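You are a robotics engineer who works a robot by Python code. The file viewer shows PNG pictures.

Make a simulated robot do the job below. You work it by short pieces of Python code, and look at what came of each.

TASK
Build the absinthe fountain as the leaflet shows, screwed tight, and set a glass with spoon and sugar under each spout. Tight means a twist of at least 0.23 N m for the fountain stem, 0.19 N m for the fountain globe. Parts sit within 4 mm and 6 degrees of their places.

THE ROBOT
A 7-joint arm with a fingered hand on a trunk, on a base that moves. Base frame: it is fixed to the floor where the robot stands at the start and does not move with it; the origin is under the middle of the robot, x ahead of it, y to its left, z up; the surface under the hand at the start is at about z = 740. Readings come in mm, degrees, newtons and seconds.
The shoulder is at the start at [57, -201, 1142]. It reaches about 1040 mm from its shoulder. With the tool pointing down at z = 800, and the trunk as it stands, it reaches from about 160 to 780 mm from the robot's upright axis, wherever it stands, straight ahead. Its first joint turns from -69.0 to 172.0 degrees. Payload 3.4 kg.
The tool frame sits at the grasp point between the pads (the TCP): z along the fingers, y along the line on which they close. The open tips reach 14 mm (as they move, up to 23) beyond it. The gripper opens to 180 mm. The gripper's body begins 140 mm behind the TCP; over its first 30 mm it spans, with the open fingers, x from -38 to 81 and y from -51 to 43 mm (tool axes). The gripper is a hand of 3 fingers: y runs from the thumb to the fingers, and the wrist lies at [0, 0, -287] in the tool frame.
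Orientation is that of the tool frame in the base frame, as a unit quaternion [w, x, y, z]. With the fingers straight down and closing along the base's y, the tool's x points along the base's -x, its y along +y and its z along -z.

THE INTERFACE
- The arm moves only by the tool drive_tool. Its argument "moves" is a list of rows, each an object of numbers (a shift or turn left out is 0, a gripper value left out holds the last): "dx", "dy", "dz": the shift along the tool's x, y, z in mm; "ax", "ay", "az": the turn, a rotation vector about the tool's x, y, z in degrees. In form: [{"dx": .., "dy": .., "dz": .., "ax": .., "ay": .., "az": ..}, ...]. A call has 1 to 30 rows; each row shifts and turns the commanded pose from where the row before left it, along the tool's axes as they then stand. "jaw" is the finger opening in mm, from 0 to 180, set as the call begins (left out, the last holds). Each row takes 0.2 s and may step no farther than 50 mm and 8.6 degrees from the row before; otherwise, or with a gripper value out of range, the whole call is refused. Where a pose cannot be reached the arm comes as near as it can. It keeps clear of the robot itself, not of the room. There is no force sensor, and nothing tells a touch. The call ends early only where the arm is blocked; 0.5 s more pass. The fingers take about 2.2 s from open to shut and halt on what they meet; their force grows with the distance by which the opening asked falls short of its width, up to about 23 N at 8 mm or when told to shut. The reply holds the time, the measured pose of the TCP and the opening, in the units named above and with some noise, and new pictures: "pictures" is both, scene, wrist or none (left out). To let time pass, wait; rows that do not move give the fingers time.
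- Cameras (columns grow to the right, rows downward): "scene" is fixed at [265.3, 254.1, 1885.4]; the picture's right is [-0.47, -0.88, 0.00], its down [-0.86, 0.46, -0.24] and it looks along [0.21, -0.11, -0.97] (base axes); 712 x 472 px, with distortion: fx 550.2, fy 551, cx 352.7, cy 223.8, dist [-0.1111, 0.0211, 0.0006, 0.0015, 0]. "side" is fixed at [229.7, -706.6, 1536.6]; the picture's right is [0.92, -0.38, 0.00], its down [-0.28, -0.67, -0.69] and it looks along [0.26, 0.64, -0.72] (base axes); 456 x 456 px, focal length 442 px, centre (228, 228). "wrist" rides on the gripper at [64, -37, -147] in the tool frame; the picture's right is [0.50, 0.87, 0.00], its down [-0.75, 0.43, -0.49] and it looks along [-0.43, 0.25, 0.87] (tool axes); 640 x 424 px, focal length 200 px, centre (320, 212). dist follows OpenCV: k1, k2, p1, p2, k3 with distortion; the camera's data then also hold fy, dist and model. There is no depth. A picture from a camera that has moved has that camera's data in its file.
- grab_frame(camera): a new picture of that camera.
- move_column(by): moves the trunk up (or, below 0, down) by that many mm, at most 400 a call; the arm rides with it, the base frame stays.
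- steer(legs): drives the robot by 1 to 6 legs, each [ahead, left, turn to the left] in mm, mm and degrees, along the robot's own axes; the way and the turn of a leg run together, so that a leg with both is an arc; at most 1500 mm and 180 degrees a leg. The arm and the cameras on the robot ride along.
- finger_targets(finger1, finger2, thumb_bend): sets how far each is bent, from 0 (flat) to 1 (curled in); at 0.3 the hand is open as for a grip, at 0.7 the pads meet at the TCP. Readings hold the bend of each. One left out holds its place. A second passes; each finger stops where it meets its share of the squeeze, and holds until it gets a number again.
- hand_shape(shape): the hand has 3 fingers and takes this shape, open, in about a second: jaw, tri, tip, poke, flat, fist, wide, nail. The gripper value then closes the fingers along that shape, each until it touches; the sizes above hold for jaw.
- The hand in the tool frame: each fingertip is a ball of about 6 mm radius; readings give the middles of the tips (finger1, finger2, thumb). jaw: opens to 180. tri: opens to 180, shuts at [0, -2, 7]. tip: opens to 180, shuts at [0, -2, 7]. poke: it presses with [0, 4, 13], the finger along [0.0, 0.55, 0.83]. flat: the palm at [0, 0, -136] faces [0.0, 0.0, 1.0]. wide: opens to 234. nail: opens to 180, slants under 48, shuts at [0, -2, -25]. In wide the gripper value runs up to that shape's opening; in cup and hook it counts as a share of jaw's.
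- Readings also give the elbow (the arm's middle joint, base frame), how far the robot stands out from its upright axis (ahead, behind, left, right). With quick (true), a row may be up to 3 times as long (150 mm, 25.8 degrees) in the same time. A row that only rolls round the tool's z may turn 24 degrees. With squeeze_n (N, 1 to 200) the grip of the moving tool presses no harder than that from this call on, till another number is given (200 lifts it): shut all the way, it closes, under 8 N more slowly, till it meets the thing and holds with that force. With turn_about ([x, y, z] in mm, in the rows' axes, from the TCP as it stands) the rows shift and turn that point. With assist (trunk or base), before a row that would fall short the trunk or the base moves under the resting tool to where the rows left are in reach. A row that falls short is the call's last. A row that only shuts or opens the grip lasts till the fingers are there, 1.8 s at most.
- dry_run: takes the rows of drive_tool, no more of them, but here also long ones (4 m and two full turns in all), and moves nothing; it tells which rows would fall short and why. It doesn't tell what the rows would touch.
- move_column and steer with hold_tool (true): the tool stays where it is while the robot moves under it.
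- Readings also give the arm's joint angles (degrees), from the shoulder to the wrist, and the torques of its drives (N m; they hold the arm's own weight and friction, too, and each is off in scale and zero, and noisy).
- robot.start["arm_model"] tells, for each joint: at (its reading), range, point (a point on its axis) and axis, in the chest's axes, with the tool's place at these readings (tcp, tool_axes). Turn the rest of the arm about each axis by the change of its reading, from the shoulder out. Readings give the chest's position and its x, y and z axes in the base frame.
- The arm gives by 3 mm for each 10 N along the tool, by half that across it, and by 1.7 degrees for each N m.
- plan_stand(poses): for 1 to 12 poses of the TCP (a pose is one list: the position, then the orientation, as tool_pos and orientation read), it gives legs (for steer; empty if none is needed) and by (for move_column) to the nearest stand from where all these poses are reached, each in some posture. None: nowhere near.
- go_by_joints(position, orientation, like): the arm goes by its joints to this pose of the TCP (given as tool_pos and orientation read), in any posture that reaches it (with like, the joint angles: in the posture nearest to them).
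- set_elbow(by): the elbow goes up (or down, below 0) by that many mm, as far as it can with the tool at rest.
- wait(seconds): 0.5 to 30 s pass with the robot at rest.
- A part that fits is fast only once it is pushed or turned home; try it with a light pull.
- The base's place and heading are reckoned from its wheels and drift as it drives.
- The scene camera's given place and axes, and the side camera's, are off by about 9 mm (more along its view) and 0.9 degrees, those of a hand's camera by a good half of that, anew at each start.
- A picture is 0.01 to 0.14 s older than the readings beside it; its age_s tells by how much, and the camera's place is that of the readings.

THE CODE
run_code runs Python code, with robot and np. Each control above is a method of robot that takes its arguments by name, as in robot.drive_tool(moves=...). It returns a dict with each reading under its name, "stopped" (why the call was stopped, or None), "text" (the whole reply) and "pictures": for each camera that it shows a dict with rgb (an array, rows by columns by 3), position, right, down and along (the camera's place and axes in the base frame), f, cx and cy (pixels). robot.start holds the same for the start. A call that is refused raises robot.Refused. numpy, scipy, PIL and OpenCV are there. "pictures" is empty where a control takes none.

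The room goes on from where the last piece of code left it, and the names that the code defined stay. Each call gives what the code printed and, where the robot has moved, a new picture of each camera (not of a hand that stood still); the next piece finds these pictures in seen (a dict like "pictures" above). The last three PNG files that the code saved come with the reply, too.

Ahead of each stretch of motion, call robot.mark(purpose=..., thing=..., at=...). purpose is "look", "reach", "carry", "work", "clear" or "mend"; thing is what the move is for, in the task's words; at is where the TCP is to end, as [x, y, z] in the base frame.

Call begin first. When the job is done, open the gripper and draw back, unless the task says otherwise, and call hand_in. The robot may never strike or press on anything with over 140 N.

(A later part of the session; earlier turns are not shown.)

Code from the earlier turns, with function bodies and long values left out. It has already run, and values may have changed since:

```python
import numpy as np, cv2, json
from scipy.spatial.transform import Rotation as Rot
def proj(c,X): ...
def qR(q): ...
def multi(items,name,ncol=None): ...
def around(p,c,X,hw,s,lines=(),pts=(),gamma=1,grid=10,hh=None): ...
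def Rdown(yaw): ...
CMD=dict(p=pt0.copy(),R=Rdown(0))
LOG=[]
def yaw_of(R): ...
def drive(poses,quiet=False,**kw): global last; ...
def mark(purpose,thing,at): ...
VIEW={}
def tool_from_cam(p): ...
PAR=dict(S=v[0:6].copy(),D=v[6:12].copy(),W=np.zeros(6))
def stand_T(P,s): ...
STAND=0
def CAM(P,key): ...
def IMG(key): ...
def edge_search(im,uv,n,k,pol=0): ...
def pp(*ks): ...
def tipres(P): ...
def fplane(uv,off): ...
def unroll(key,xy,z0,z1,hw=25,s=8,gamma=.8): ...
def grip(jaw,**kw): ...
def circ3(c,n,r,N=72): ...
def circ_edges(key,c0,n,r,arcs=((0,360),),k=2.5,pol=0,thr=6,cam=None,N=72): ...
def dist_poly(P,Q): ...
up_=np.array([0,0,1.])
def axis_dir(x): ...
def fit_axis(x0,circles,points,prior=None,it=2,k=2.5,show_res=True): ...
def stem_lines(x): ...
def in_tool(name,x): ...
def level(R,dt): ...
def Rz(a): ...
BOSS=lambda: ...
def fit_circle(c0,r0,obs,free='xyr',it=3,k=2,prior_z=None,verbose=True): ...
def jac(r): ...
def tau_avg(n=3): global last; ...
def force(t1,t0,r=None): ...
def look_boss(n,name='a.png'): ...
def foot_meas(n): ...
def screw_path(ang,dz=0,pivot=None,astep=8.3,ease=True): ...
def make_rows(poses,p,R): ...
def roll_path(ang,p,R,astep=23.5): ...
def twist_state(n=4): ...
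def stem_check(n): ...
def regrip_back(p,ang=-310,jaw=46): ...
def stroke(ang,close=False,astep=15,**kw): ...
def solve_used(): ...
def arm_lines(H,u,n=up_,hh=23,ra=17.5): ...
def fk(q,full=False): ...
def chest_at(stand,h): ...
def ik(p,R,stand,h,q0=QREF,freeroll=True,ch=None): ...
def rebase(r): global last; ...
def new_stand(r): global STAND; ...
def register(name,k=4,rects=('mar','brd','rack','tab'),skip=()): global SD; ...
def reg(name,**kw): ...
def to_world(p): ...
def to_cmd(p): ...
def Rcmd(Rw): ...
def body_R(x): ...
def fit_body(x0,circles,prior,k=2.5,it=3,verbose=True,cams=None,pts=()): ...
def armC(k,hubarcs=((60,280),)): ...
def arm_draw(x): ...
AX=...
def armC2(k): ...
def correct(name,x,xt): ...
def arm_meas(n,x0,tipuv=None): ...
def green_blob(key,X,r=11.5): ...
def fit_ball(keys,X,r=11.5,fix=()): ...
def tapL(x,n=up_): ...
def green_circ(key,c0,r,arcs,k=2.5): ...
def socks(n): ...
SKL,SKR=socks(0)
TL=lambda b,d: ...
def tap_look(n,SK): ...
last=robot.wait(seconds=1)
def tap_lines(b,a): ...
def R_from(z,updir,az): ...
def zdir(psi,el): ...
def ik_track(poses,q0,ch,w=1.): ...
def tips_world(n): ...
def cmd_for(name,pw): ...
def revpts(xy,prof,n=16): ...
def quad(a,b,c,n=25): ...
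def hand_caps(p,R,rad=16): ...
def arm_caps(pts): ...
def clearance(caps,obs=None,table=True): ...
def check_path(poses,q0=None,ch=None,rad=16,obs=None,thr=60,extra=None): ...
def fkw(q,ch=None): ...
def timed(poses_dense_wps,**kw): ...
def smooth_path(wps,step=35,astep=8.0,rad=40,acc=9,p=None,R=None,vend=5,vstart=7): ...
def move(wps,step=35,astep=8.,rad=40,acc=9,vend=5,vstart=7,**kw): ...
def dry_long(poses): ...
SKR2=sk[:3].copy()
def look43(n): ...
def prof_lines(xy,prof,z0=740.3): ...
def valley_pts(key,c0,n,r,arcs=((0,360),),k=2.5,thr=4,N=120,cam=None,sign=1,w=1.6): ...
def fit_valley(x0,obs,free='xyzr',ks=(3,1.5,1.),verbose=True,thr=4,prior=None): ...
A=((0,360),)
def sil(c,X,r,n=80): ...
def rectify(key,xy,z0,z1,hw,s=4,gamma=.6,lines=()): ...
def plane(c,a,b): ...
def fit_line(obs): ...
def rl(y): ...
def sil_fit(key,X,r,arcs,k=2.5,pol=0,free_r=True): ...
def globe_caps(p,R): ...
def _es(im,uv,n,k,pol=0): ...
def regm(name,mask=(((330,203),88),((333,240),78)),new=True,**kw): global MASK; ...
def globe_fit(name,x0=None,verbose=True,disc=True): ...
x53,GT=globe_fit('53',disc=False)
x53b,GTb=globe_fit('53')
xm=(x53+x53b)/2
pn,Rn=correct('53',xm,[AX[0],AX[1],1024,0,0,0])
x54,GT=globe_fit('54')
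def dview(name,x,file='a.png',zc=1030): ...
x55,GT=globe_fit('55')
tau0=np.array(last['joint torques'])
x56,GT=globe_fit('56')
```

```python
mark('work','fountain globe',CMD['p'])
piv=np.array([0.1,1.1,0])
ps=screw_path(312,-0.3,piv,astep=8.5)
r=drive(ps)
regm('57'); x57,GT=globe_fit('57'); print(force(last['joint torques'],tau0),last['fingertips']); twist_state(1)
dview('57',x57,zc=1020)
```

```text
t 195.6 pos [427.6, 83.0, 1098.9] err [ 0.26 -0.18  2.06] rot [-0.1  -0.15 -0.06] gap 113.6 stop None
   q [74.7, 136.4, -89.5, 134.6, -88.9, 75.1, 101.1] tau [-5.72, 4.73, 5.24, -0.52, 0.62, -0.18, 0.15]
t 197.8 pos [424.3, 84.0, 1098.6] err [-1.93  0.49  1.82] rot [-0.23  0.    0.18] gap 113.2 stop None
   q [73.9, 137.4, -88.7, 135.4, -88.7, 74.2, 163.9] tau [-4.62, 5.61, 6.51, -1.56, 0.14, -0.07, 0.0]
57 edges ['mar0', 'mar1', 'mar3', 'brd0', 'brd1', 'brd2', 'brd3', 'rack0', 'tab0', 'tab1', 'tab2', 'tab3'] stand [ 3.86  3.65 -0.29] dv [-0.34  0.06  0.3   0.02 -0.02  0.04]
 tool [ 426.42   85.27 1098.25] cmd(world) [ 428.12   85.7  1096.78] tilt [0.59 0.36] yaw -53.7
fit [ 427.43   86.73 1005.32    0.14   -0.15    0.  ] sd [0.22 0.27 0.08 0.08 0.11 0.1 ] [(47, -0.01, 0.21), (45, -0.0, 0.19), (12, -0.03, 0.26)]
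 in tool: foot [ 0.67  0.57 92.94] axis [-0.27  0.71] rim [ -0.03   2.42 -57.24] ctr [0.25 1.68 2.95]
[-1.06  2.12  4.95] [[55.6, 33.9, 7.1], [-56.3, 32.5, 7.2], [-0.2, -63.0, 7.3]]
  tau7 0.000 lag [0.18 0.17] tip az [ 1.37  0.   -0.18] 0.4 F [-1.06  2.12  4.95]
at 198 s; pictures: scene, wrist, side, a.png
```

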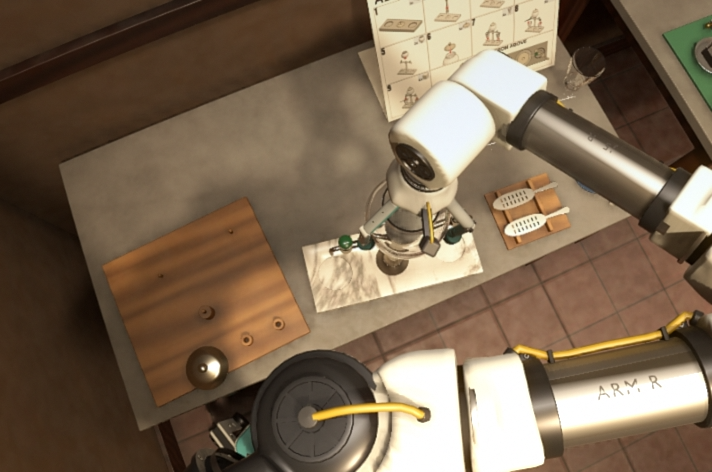

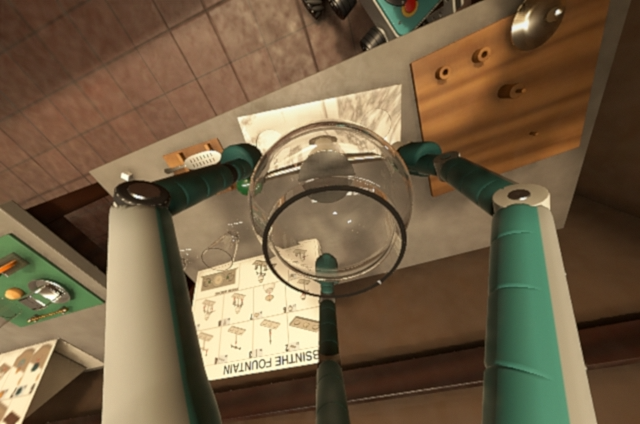

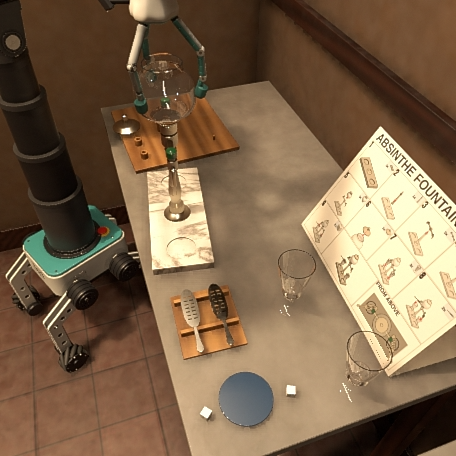

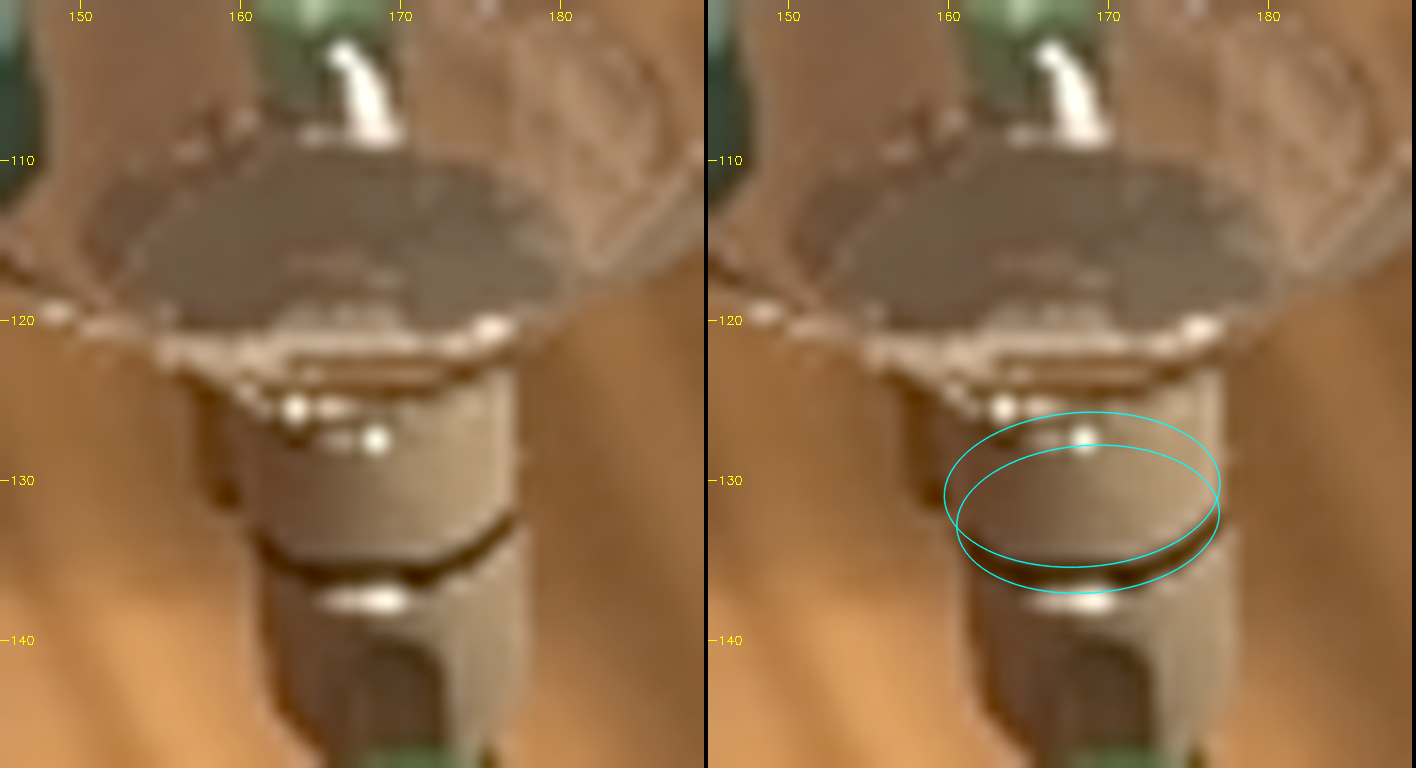

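```python
R0=CMD['R']; Rl=Rcmd(Rdown(yaw_of(stand_T(PAR,STAND)[0]@R0))); pc=to_cmd([AX[0]+.6,AX[1],1097.5])
ps=[(CMD['p'],R0),(pc,Rl)]+roll_path(-325,pc,Rl)
r=drive(ps,jaw=138); print(r['fingertips'])
regm('58'); x58,GT=globe_fit('58',x0=x57); tau0=tau_avg(1)
```

```text
t 202.6 pos [425.8, 84.4, 1095.5] err [-0.68  0.03 -2.  ] rot [-0.16 -0.16  0.29] gap 138.9 stop None
   q [75.3, 136.6, -88.8, 135.7, -89.6, 75.9, -159.9] tau [-4.89, 4.42, 5.91, -0.61, 0.73, 0.04, 0.02]
[[65.5, 38.0, 6.7], [-64.8, 37.7, 6.4], [-0.2, -74.9, 6.9]]
58 edges ['mar0', 'mar3', 'brd1', 'brd2', 'rack0', 'rack1', 'tab0', 'tab1', 'tab2'] stand [ 3.85  3.6  -0.29] dv [-0.08 -0.29  0.77  0.03 -0.04 -0.01]
 tool [ 427.77   86.12 1096.79] cmd(world) [ 428.36   86.51 1097.5 ] tilt [ 0.26 -0.14] yaw -88.7
fit [ 428.11   86.92 1005.78   -0.01   -0.28    0.  ] sd [0.26 0.31 0.09 0.11 0.12 0.1 ] [(47, -0.06, 0.25), (46, 0.07, 0.19), (10, -0.06, 0.41)]
 in tool: foot [ 1.02 -0.05 91.  ] axis [-0.42  0.24] rim [ -0.08   0.57 -59.19] ctr [0.36 0.32 1.01]
at 203 s; pictures: scene, wrist, side
```

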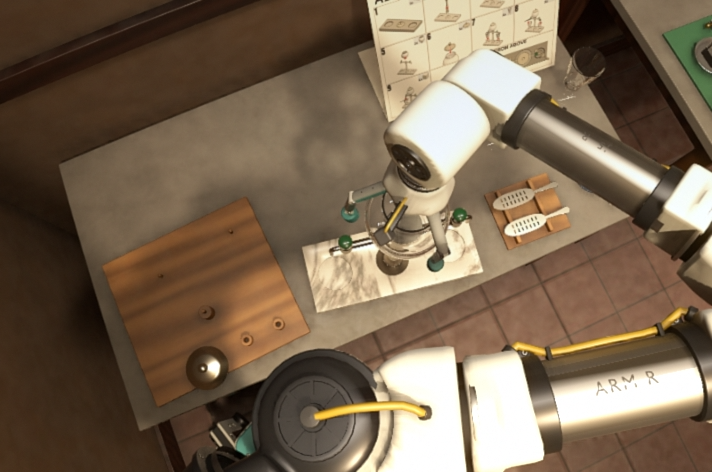

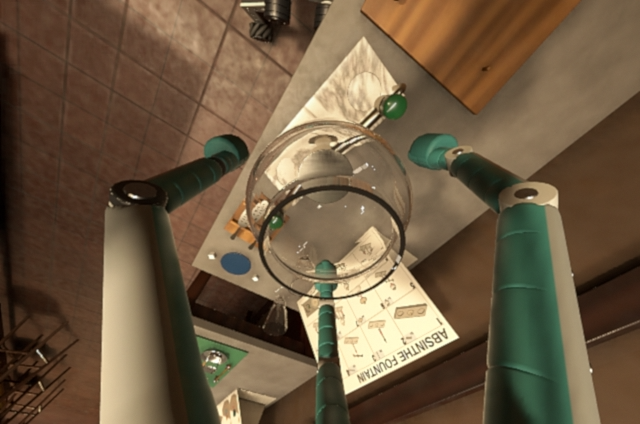

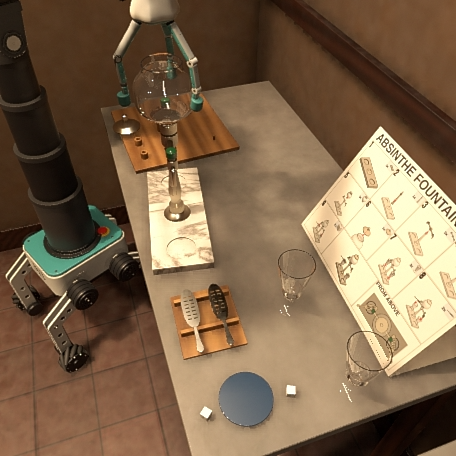

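```python
TOT=312
r=stroke(322,close=True,astep=18,squeeze_n=8); TOT+=322
twist_state(1)
regm('59'); x59,GT=globe_fit('59',x0=x58); dview('59',x59,zc=1020)
```

```text
t 207.7 pos [425.5, 84.0, 1095.9] err [-0.98 -0.37 -1.6 ] rot [ 0.06 -0.41  0.1 ] gap 115.3 stop None
   q [73.7, 136.7, -89.1, 135.5, -89.5, 73.9, 162.1] tau [-4.66, 6.44, 6.78, -0.73, 1.06, 0.29, 0.13]
  tau7 0.130 lag [ 0.1  -0.09] tip az [ 0.32  0.11 -0.27] 0.1 F [ 0.85  0.63 -6.49]
59 edges ['mar0', 'mar1', 'mar3', 'brd0', 'brd1', 'brd2', 'brd3', 'rack0', 'rack1', 'tab0', 'tab1', 'tab2', 'tab3'] stand [ 3.78  3.57 -0.29] dv [-0.57 -0.09  0.26 -0.05 -0.01  0.05]
 tool [ 427.11   85.88 1095.85] cmd(world) [ 428.3    86.49 1097.5 ] tilt [0.38 0.12] yaw -51.0
fit [ 427.17   87.03 1004.39    0.08   -0.11    0.  ] sd [0.2  0.27 0.08 0.07 0.11 0.1 ] [(47, -0.0, 0.2), (46, 0.0, 0.2), (12, -0.03, 0.16)]
 in tool: foot [ 1.1   0.17 91.46] axis [-0.28  0.36] rim [  0.36   1.12 -58.74] ctr [0.66 0.74 1.46]
at 208 s; pictures: scene, wrist, side, a.png
```

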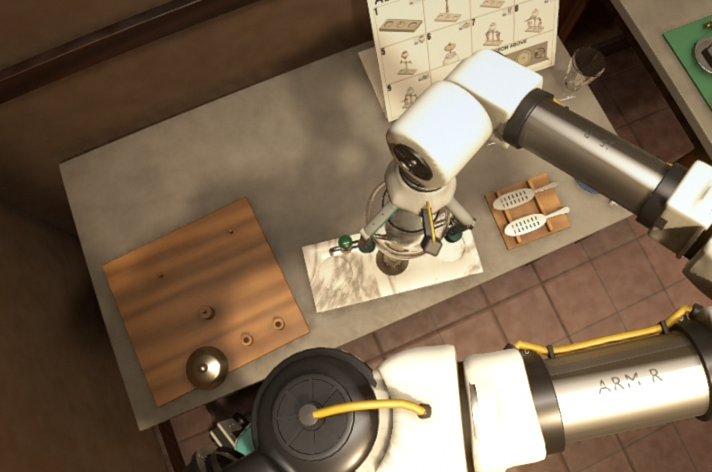

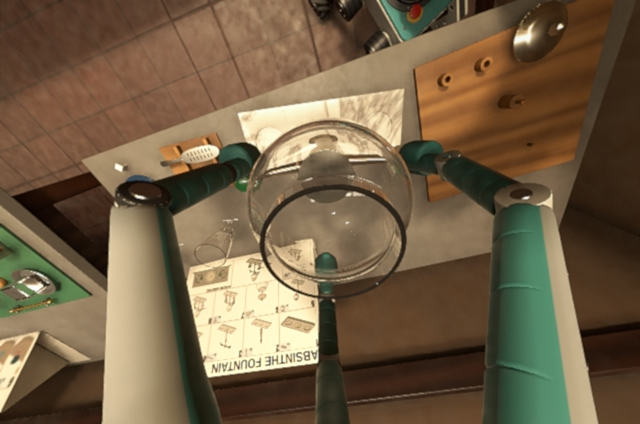

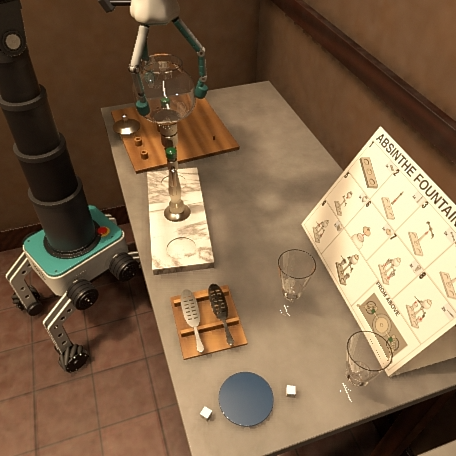

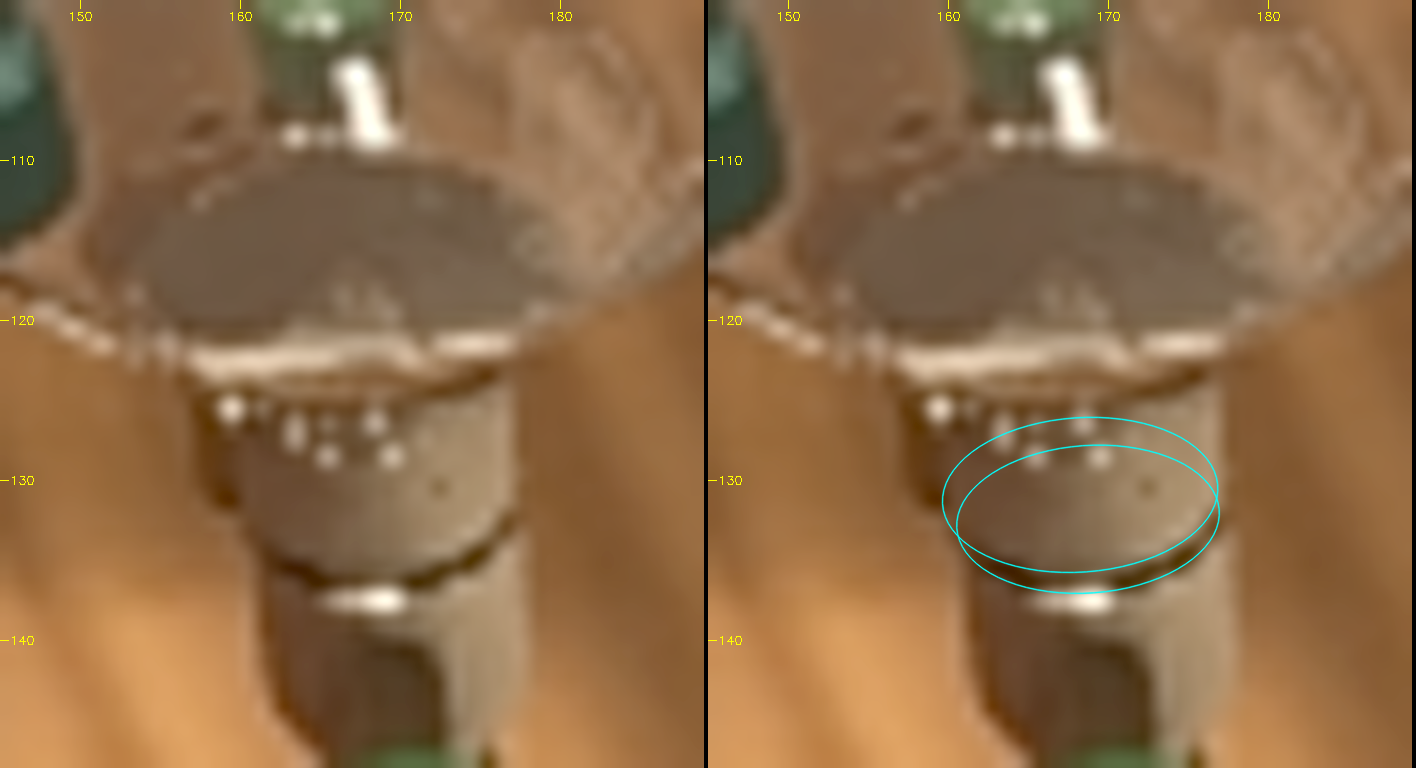

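```python
def gapw(name):
    im=IMG('D'+name)['f32'].mean(2)**2.2; o=[]
    for u in (163,164,172,173,174):
        col=im[130:140,u]; bg=np.interp(np.arange(10),[0,9],[col[:2].mean(),col[-1]]); o.append(np.sum(1-col/bg))
    return np.round(o,2), round(float(np.mean(o)),2)
for n in ('55','56','57','58','59'): print(n,gapw(n))
r=regrip_back(CMD['p']+[0,0,-1],-322,jaw=136)
r=stroke(322,close=True,astep=18); TOT+=322
twist_state(1)
regm('60'); x60,GT=globe_fit('60',x0=x59); dview('60',x60,zc=1020); print(gapw('60'))
```

```text
55 (array([2.54, 3.06, 3.45, 3.63, 3.11]), 3.16)
56 (array([0.88, 0.96, 1.34, 1.21, 1.92]), 1.26)
57 (array([0.57, 0.81, 1.25, 1.08, 1.54]), 1.05)
58 (array([0.82, 1.09, 1.31, 1.04, 1.6 ]), 1.17)
59 (array([ 0.16,  0.54, -0.52,  0.52,  0.9 ]), 0.32)
t 212.6 pos [425.5, 83.8, 1096.1] err [-0.98 -0.57 -0.4 ] rot [-0.24 -0.25 -0.03] gap 134.0 stop None
   q [74.5, 136.6, -88.5, 135.7, -89.2, 75.5, -159.7] tau [-4.8, 5.57, 5.51, -1.24, 0.86, 0.03, -0.03]
t 218.0 pos [425.9, 83.4, 1094.7] err [-0.58 -0.97 -1.8 ] rot [ 0.05 -0.15 -0.15] gap 115.3 stop None
   q [72.3, 136.6, -88.0, 135.4, -88.5, 73.6, 162.0] tau [-4.4, 5.3, 6.3, -1.03, 1.09, -0.35, 0.1]
  tau7 0.100 lag [-0.15 -0.04] tip az [-0.01 -0.71 -0.09] -0.3 F [-1.1  -0.66 -3.52]
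60 edges ['mar0', 'mar1', 'mar3', 'brd0', 'brd1', 'brd2', 'brd3', 'rack0', 'rack1', 'tab0', 'tab1', 'tab2', 'tab3'] stand [ 3.68  3.61 -0.29] dv [-1.1   0.23  0.42  0.02  0.05  0.05]
 tool [ 426.91   86.12 1095.58] cmd(world) [ 428.21   86.53 1096.5 ] tilt [0.1  0.16] yaw -51.0
fit [ 427.48   86.94 1003.16    0.13   -0.06    0.  ] sd [0.21 0.28 0.08 0.07 0.11 0.1 ] [(47, 0.01, 0.2), (47, -0.0, 0.2), (12, -0.06, 0.28)]
 in tool: foot [ 0.17  0.67 92.42] axis [-0.07  0.24] rim [ -0.01   1.3  -57.78] ctr [0.06 1.05 2.42]
(array([1.11, 0.67, 0.45, 1.14, 0.86]), 0.84)
at 218 s; pictures: scene, wrist, side, a.png
```

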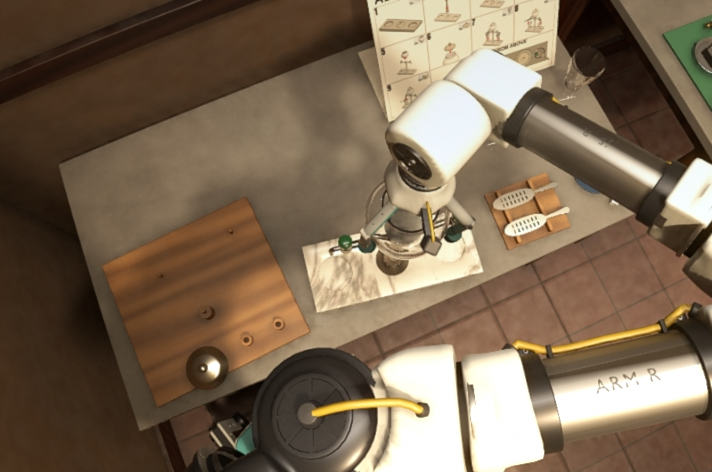

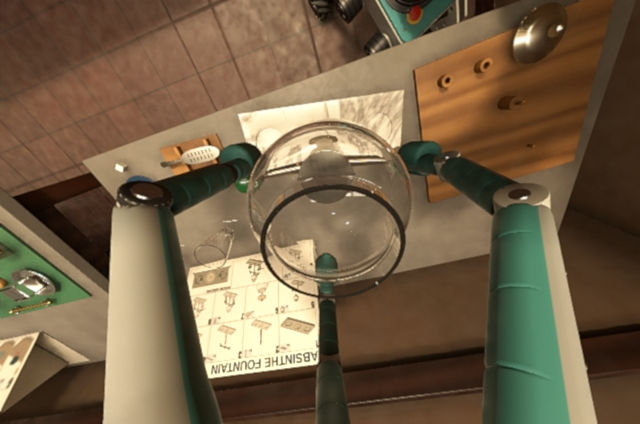

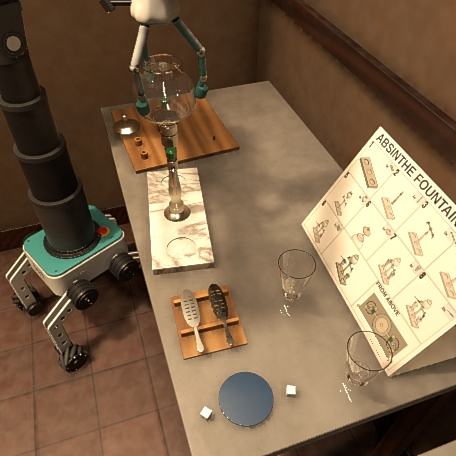

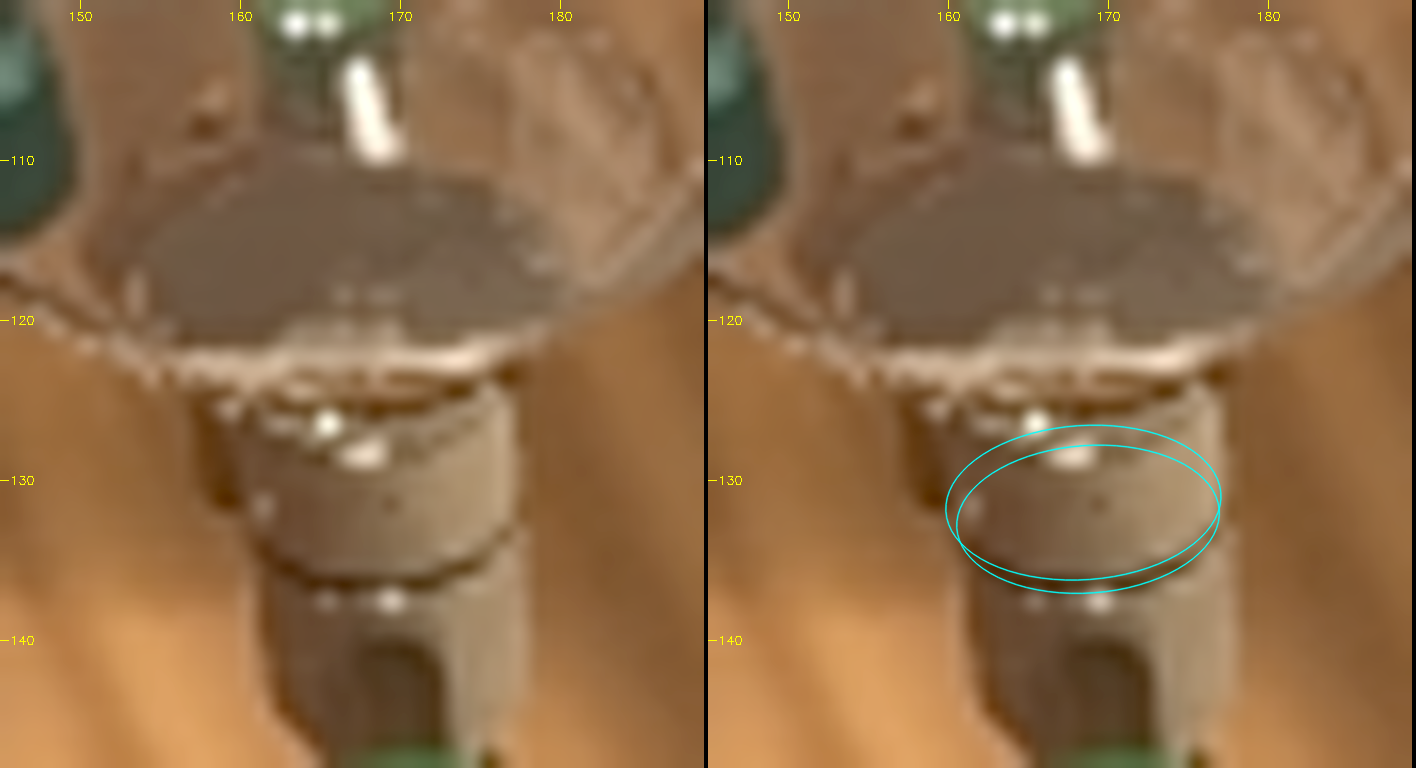

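```python
for c_,r_ in LOG[5:45]:
    print(r_['clock'],r_['joint angles'][6],r_['joint torques'][6],r_['finger_gap'],round(float(c_['p'][2]),1))
r=regrip_back(CMD['p']+[0,0,-1],-322,jaw=136)
r=stroke(290,close=True,astep=18); TOT+=290
twist_state(1)
regm('61'); x61,GT=globe_fit('61',x0=x60); dview('61',x61,zc=1020); print(TOT)
```

```text
20.9 -134.3 -0.15 20.3 974.0
21.9 -134.5 -0.04 20.5 971.0
26.2 6.6 0.16 21.2 971.0
30.6 159.0 -0.02 21.2 971.0
35.4 -149.5 0.22 45.0 972.6
39.6 2.9 0.15 19.7 972.6
44.0 151.0 0.03 20.4 972.6
50.4 -149.2 0.1 47.2 971.0
54.8 3.5 0.12 23.1 971.0
59.2 151.4 0.2 23.6 971.0
65.4 -149.3 0.01 45.8 970.0
69.3 3.5 0.09 21.8 970.0
72.9 76.2 0.16 21.8 970.0
76.6 156.8 0.14 21.9 970.0
82.9 -149.1 0.07 46.4 969.0
86.4 -50.4 0.07 21.5 969.0
90.6 52.4 0.13 21.2 969.0
93.8 76.0 0.55 21.3 969.0
97.8 76.7 -0.15 61.9 969.0
104.3 86.6 0.08 57.7 811.3
105.3 86.6 0.01 33.1 811.3
110.3 80.1 -0.1 31.8 1048.9
111.6 79.4 0.0 32.0 1041.1
113.0 79.1 0.06 32.0 1032.1
115.3 78.4 -0.03 31.6 996.1
116.9 78.4 0.01 49.6 1000.1
120.4 123.8 0.07 49.6 808.0
121.6 123.8 0.02 32.9 778.7
122.8 124.0 0.05 18.9 777.9
126.9 88.7 0.1 20.3 1044.9
128.7 88.6 0.0 17.6 1020.9
129.6 88.7 -0.03 17.7 1016.9
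131.0 88.8 0.12 18.2 1014.4
132.5 88.9 0.05 18.0 1018.9
133.8 88.9 -0.03 44.1 1018.9
136.9 56.1 0.07 44.0 808.0
140.4 28.1 -0.02 41.4 795.6
142.0 27.6 0.03 41.4 758.9
143.4 27.6 -0.03 19.8 758.9
150.0 120.9 0.07 19.5 1070.3
t 222.9 pos [425.0, 85.3, 1095.5] err [-1.48  0.93  0.  ] rot [ 0.   -0.32 -0.03] gap 134.8 stop None
   q [74.5, 137.0, -88.3, 135.7, -88.9, 75.2, -160.2] tau [-5.46, 4.17, 5.55, -1.4, 0.84, 0.02, 0.1]
t 228.2 pos [426.0, 83.7, 1095.1] err [-0.48 -0.67 -0.4 ] rot [ 0.21 -0.15  0.03] gap 115.0 stop None
   q [69.3, 137.1, -86.8, 135.5, -87.3, 71.3, 129.6] tau [-4.64, 5.65, 6.42, -0.85, 1.15, 0.22, 0.01]
  tau7 0.010 lag [ 0.03 -0.1 ] tip az [ 0.35  0.28 -0.09] 0.2 F [ 0.73  0.09 -5.53]
61 edges ['mar0', 'mar1', 'brd0', 'brd2', 'brd3', 'rack0', 'rack1', 'rack2', 'rack3', 'tab0', 'tab1', 'tab2', 'tab3'] stand [ 3.61  3.6  -0.29] dv [-0.64  0.06  0.68  0.    0.04  0.05]
 tool [ 427.34   86.34 1094.87] cmd(world) [ 428.16   86.53 1095.5 ] tilt [0.12 0.31] yaw -19.0
fit [ 427.35   87.05 1002.24    0.16   -0.09    0.  ] sd [0.21 0.3  0.08 0.07 0.12 0.1 ] [(47, 0.03, 0.24), (48, -0.06, 0.25), (11, -0.04, 0.23)]
 in tool: foot [ 0.25  0.15 92.62] axis [-0.19  0.29] rim [ -0.26   0.91 -57.57] ctr [-0.06  0.61  2.63]
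1246
at 228 s; pictures: scene, wrist, side, a.png
```

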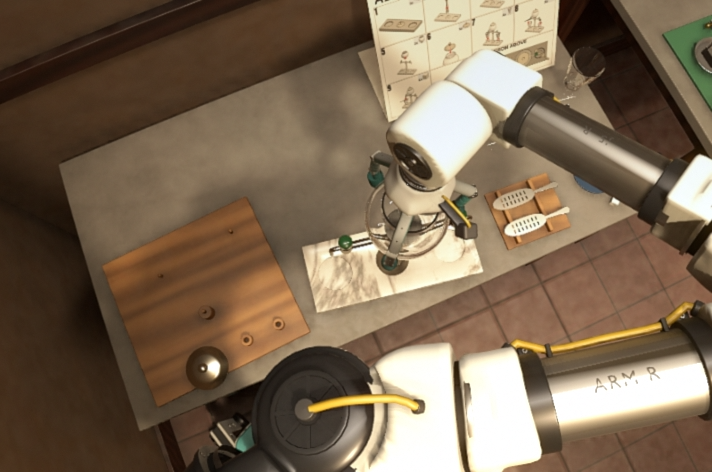

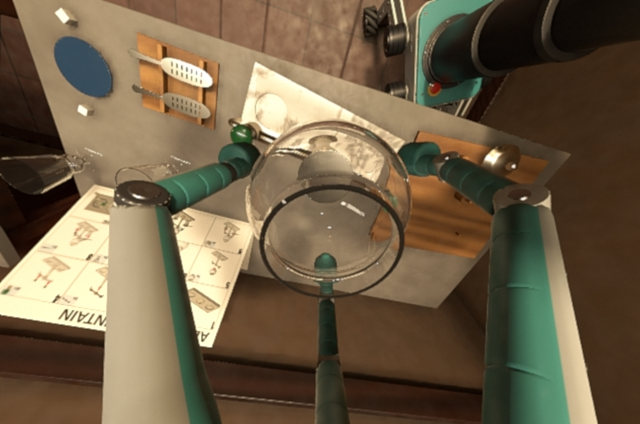

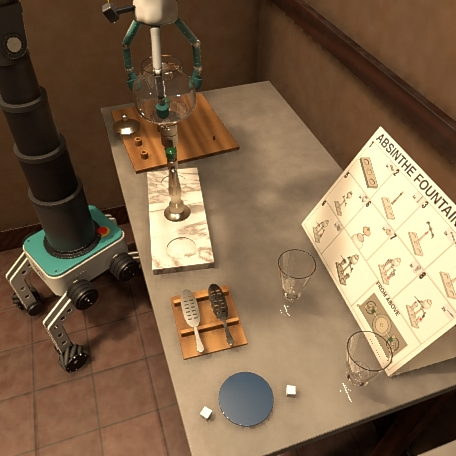

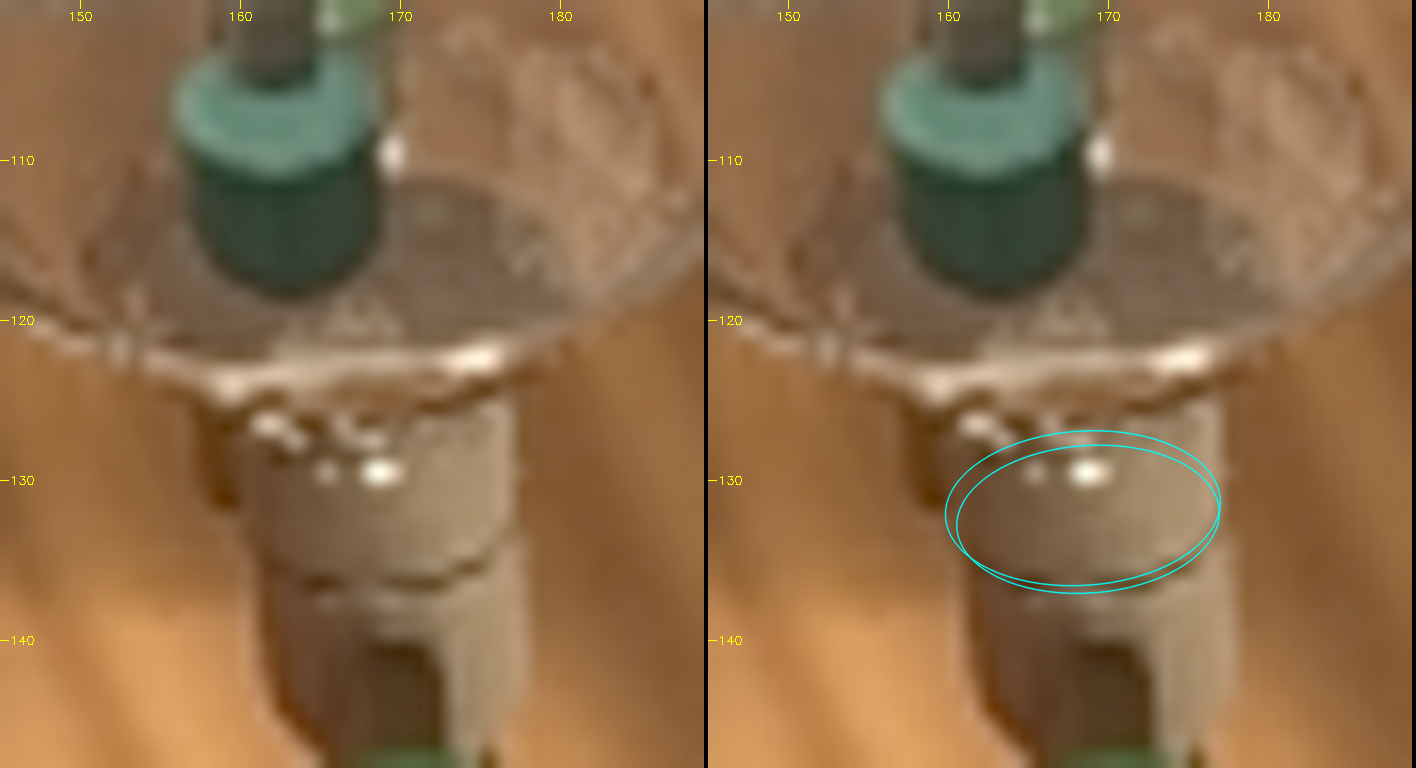

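```python
r=regrip_back(CMD['p']+[0,0,-.7],-230,jaw=136)
r=stroke(140,close=True,astep=15,squeeze_n=12); TOT+=140
twist_state(3)
regm('62'); x62,GT=globe_fit('62',x0=x61); dview('62',x62,zc=1020); print(TOT)
def arm_yaw(name):
    o=[]
    for S_,sg in ((SKL,1),(SKR2,-1)):
        try:
            g=green_circ('S'+name,np.r_[S_[:2],1020.5],11,A); v=(g[:2]-AX[:2])*sg; o.append(np.degrees(np.arctan2(v[1],v[0]))-90)
        except Exception as e: o.append(np.nan)
    print(name,'arm yaw',np.round(o,1))
arm_yaw('48'); arm_yaw('62')
```

```text
t 232.2 pos [427.0, 84.0, 1093.7] err [ 0.52 -0.37 -1.1 ] rot [ 0.28 -0.16 -0.01] gap 133.7 stop None
   q [73.7, 136.3, -89.1, 135.2, -89.2, 74.0, -100.1] tau [-4.7, 4.7, 6.77, -1.12, 1.01, 0.13, -0.01]
t 235.9 pos [426.9, 84.7, 1093.9] err [ 0.42  0.33 -0.9 ] rot [0.   0.   0.28] gap 114.2 stop None
   q [70.8, 136.6, -87.3, 135.4, -88.1, 72.7, 40.0] tau [-5.0, 7.68, 6.52, -1.08, 0.72, 0.41, 0.11]
  tau7 0.030 lag [0.37 0.17] tip az [ 0.45  0.43 -0.18] 0.2 F [ 0.96  1.56 -6.2 ]
62 edges ['mar0', 'mar1', 'mar2', 'brd1', 'brd2', 'brd3', 'rack3', 'tab0', 'tab2', 'tab3'] stand [ 3.61  3.56 -0.28] dv [ 0.06 -0.19  0.58 -0.02  0.06  0.03]
 tool [ 428.52   86.26 1094.01] cmd(world) [ 428.17   86.51 1094.8 ] tilt [-0.14 -0.14] yaw 71.2
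fit [ 428.99   85.77 1002.12   -0.37    0.2     0.  ] sd [0.35 0.26 0.09 0.14 0.09 0.1 ] [(44, -0.02, 0.37), (40, -0.06, 0.28), (12, -0.06, 0.67)]
 in tool: foot [ 0.03 -0.74 91.89] axis [0.11 0.5 ] rim [  0.32   0.56 -58.3 ] ctr [0.2  0.04 1.89]
1386
[ 450.4   178.31 1020.5    11.  ] sd [0.08 0.14] [(72, -0.26, 0.2)]
[ 405.21   -6.19 1020.5    11.  ] sd [0.1  0.09] [(72, -0.05, 0.47)]
48 arm yaw [-13.9 -13.7]
[ 450.23  178.2  1020.5    11.  ] sd [0.09 0.14] [(72, -0.28, 0.2)]
[ 405.81   -6.8  1020.5    11.  ] sd [0.31 0.15] [(21, 0.13, 0.37)]
62 arm yaw [-13.8 -13.2]
at 237 s; pictures: scene, wrist, side, a.png
```

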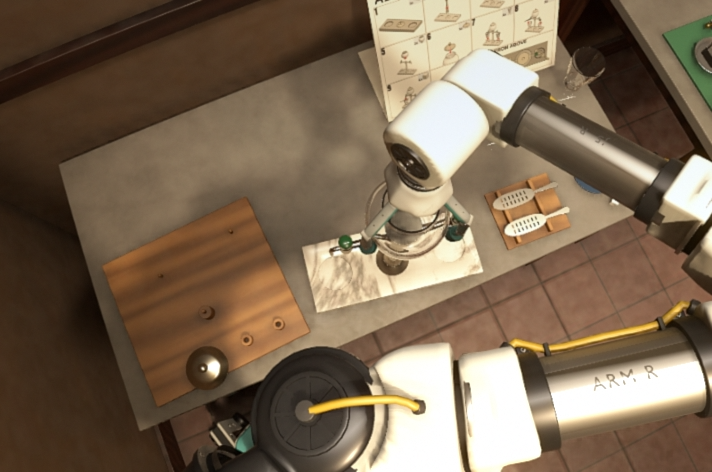

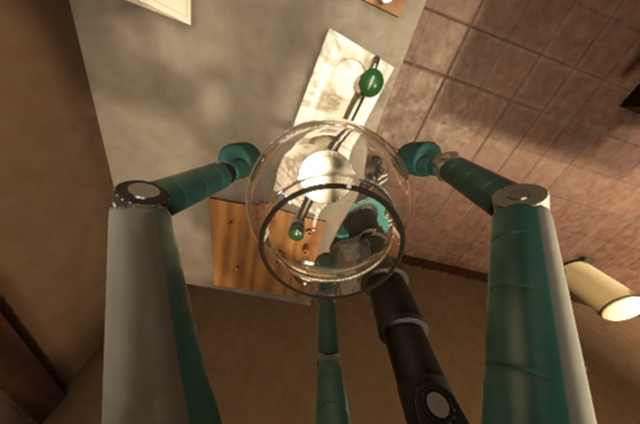

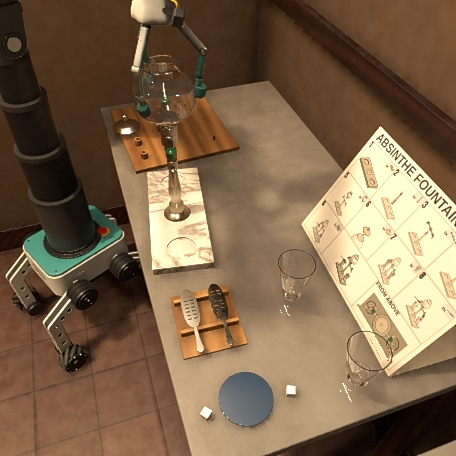

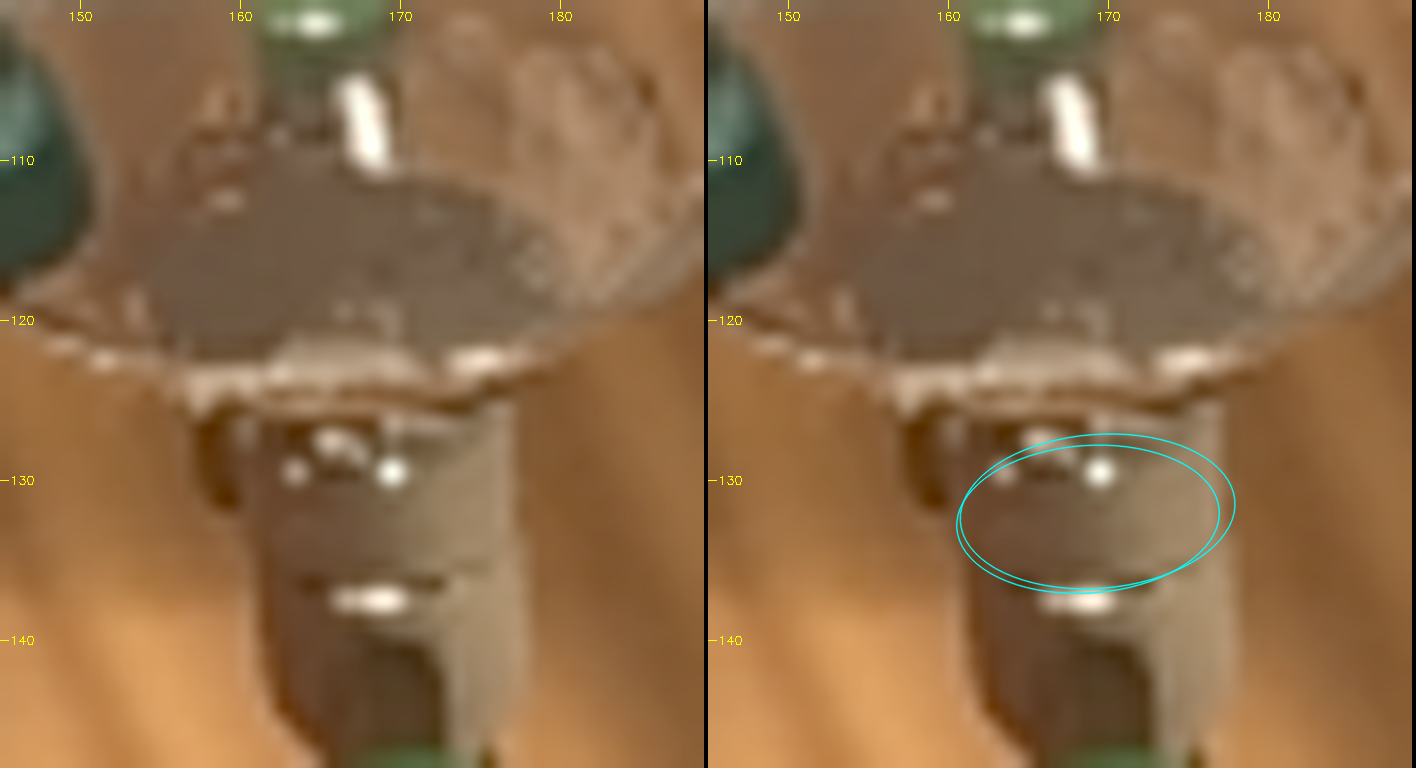

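```python
def lag():
    R=qR(last['orientation']); Rc=tool_from_cam(robot.grab_frame(camera='wrist')['pictures']['wrist'])[1]
    return np.mean([np.degrees(Rot.from_matrix(Q.T@CMD['R']).as_rotvec())[2] for Q in (R,Rc)])
for i in range(7):
    r=drive([(CMD['p'],CMD['R']@Rz(6)),(CMD['p'],CMD['R']@Rz(12))],quiet=True); TOT+=12
    t7=r['joint torques'][6]; lg=lag(); print(TOT,'j7',r['joint angles'][6],'tau7',t7,'lag %.2f'%lg,r['fingertips'])
    if t7>.22 or lg>.55: break
twist_state(4)
regm('63'); arm_yaw('63')
```

```text
1398 j7 52.1 tau7 0.01 lag 0.16 [[56.3, 33.1, 6.9], [-55.7, 31.6, 6.6], [-0.2, -63.5, 6.8]]
1410 j7 63.9 tau7 0.18 lag 0.08 [[56.2, 32.0, 7.7], [-55.7, 31.6, 6.6], [-0.2, -63.5, 6.8]]
1422 j7 75.8 tau7 0.17 lag 0.11 [[56.2, 32.0, 7.7], [-55.7, 31.6, 6.6], [-0.2, -63.5, 6.8]]
1434 j7 87.7 tau7 0.39 lag 0.38 [[57.4, 31.5, 7.0], [-55.1, 32.3, 6.5], [-0.2, -63.5, 6.8]]
  tau7 0.333 lag [0.46 0.52] tip az [-0.19  0.38 -0.18] 0.0 F [ 1.13  0.9  -7.65]
63 edges ['mar0', 'mar1', 'mar2', 'brd0', 'brd3', 'rack2', 'rack3', 'tab0', 'tab2', 'tab3'] stand [ 3.57  3.56 -0.28] dv [-0.5  -0.06  0.29  0.01  0.09  0.  ]
 tool [ 428.13   86.3  1093.66] cmd(world) [ 428.13   86.5  1094.8 ] tilt [-0.01 -0.1 ] yaw 23.6
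[ 450.34  178.31 1020.5    11.  ] sd [0.09 0.14] [(72, -0.25, 0.18)]
[ 404.89   -6.47 1020.5    11.  ] sd [0.09 0.1 ] [(72, -0.18, 0.12)]
63 arm yaw [-13.8 -13.8]
at 242 s; pictures: scene, wrist, side
```

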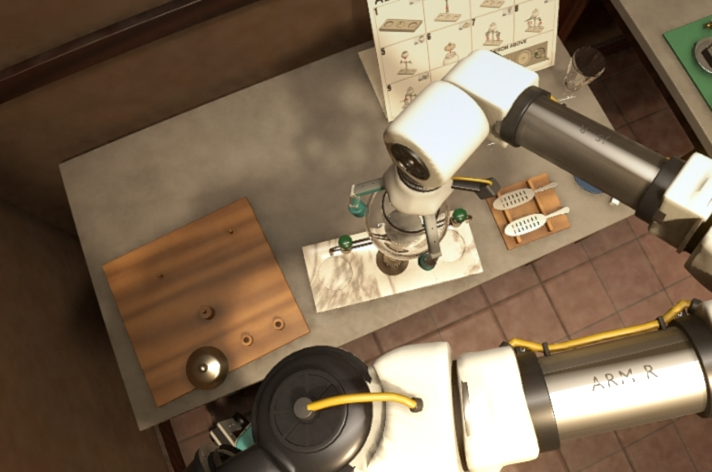

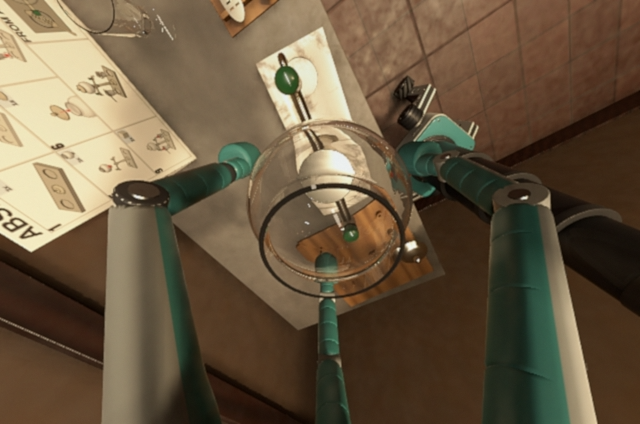

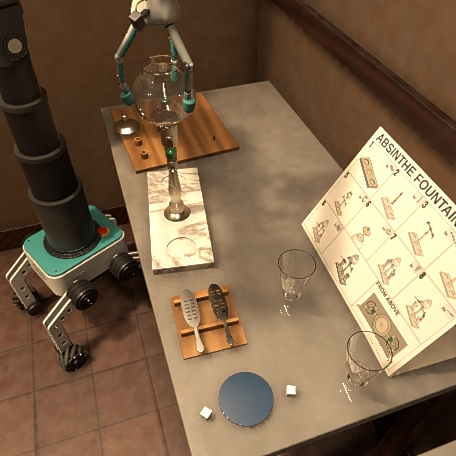

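```python
r=drive([(CMD['p'],CMD['R']@Rz(2.5)),(CMD['p'],CMD['R']@Rz(5))]); TOT+=5
twist_state(4)
regm('64'); arm_yaw('64'); x64,_=globe_fit('64',x0=x61)
```

```text
t 242.4 pos [426.7, 84.6, 1093.7] err [ 0.22  0.23 -1.1 ] rot [-0.21 -0.15  0.78] gap 114.5 stop None
   q [69.5, 136.9, -86.6, 135.7, -87.8, 71.7, 92.4] tau [-5.47, 7.47, 6.85, -1.53, 1.02, 0.4, 0.43]
  tau7 0.395 lag [0.78 0.64] tip az [-0.19  0.38 -0.18] 0.0 F [ 0.61  1.36 -8.27]
64 edges ['mar0', 'mar1', 'mar2', 'brd0', 'brd3', 'rack2', 'rack3', 'tab0', 'tab2', 'tab3'] stand [ 3.55  3.55 -0.28] dv [-0.07 -0.03  0.23  0.04  0.02  0.01]
 tool [ 428.27   85.95 1093.74] cmd(world) [ 428.12   86.5  1094.8 ] tilt [ 0.06 -0.12] yaw 18.7
[ 450.3   178.28 1020.5    11.  ] sd [0.09 0.13] [(72, -0.24, 0.2)]
[ 404.91   -6.43 1020.5    11.  ] sd [0.09 0.09] [(72, -0.17, 0.13)]
64 arm yaw [-13.8 -13.8]
fit [ 427.83   86.34 1001.78    0.      0.04    0.  ] sd [0.25 0.25 0.08 0.1  0.09 0.1 ] [(48, 0.03, 0.25), (48, -0.01, 0.13), (11, -0.01, 0.28)]
 in tool: foot [ 0.31  0.72 91.95] axis [-0.03 -0.1 ] rim [  0.23   0.47 -58.25] ctr [0.26 0.57 1.95]
at 244 s; pictures: scene, wrist, side
```

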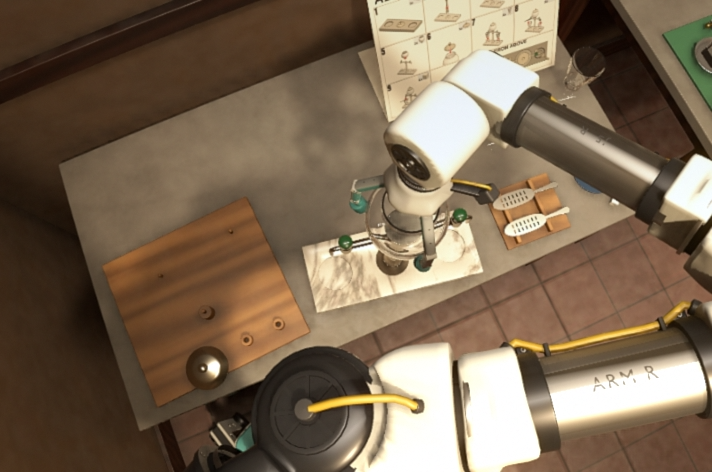

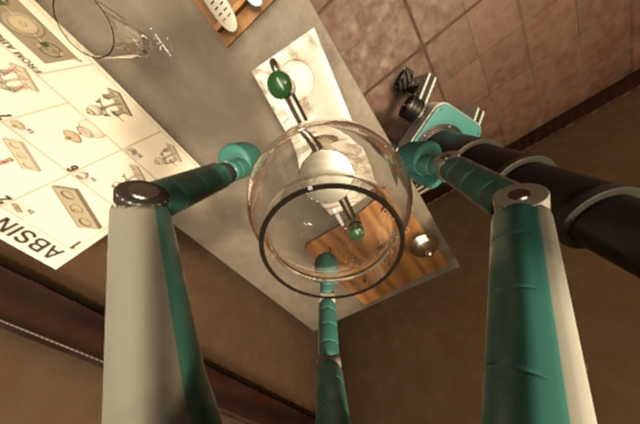

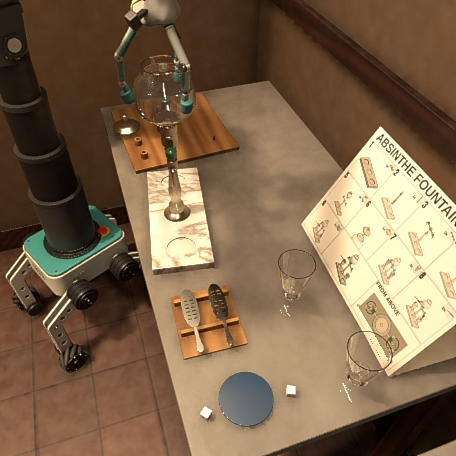

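```python
LXY=np.array([401.5,516.])
L=[]
for n in VIEW:
    try:
        c=CAM(PAR,'W'+n); u=proj(c,np.r_[LXY,785])[0]; d=((np.r_[LXY,785]-c['t'])@c['R'])[2]
        if d>0 and 20<u[0]<620 and 20<u[1]<404 and 'v'+n in PAR: print(n,np.round(u),round(d),np.round(c['t']),end=' | ')
    except Exception as e: print(n,e)
multi([rectify(k,LXY,730,830,60,4,gamma=.7) for k in('D64','W47','W59')],'a.png')
multi([around(IMG('S64'),CAM(PAR,'S64'),np.r_[LXY,785],28,10,gamma=.7),around(IMG('D64'),CAM(PAR,'D64'),np.r_[LXY,785],20,14,gamma=.7)],'b.png')
```

```text
0 [560. 232.] 499 [ 454. -145. 1198.] | 9 [469. 264.] 462 [ 375.   29. 1116.] | 10 [609. 113.] 299 [ 355.   87. 1118.] | 12 [458. 279.] 467 [ 382.   31. 1117.] | 14 [458. 279.] 467 [ 382.   31. 1115.] | 16 [230. 300.] 501 [ 475.   30. 1114.] | 17 [474. 270.] 451 [ 376.   35. 1114.] | 19 [156. 260.] 436 [ 495.   57. 1113.] | 20 [228. 299.] 497 [ 477.   34. 1114.] | 21 [241. 275.] 573 [ 476.   31. 1198.] | 22 [327. 220.] 485 [ 566.  321. 1199.] | 23 [382. 262.] 227 [542. 412. 956.] | 24 [382. 263.] 228 [542. 410. 956.] | 25 [289. 290.] 599 [ 454.   16. 1196.] | 26 [287. 289.] 591 [ 463.   19. 1185.] | 27 [286. 291.] 585 [ 462.   18. 1176.] | 28 [284. 301.] 555 [ 464.   18. 1142.] | 29 [266. 269.] 226 [391. 339. 951.] | 30 [259. 287.] 200 [389. 343. 924.] | 31 [258. 288.] 199 [388. 343. 923.] | 32 [300. 265.] 557 [ 488.  110. 1189.] | 33 [300. 272.] 537 [ 489.  108. 1164.] | 34 [300. 273.] 534 [ 489.  108. 1160.] | 35 [299. 274.] 531 [ 488.  109. 1157.] | 37 [512. 347.] 304 [773. 287. 952.] | 38 [512. 347.] 304 [773. 286. 952.] | 42 [263. 156.] 693 [ 333. -150. 1114.] | 43 [270. 151.] 682 [ 336. -151. 1083.] | 44 [273. 149.] 678 [ 335. -151. 1070.] | 45 [275. 148.] 674 [ 334. -151. 1060.] | 47 [278. 145.] 714 [ 332. -195. 1065.]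 | 48 [201. 178.] 483 [ 550.  120. 1164.] | 59 [551.  29.] 345 [ 356.  106. 1240.] | 60 [550.  31.] 346 [ 357.  106. 1240.] | 61 [508. 164.] 460 [ 357.   66. 1239.] | 62 [304. 280.] 639 [ 449.   16. 1238.] | 63 [416. 257.] 591 [ 390.   25. 1238.] | 64 [428. 250.] 579 [ 384.   28. 1238.] |
at 244 s; pictures: a.png, b.png
```

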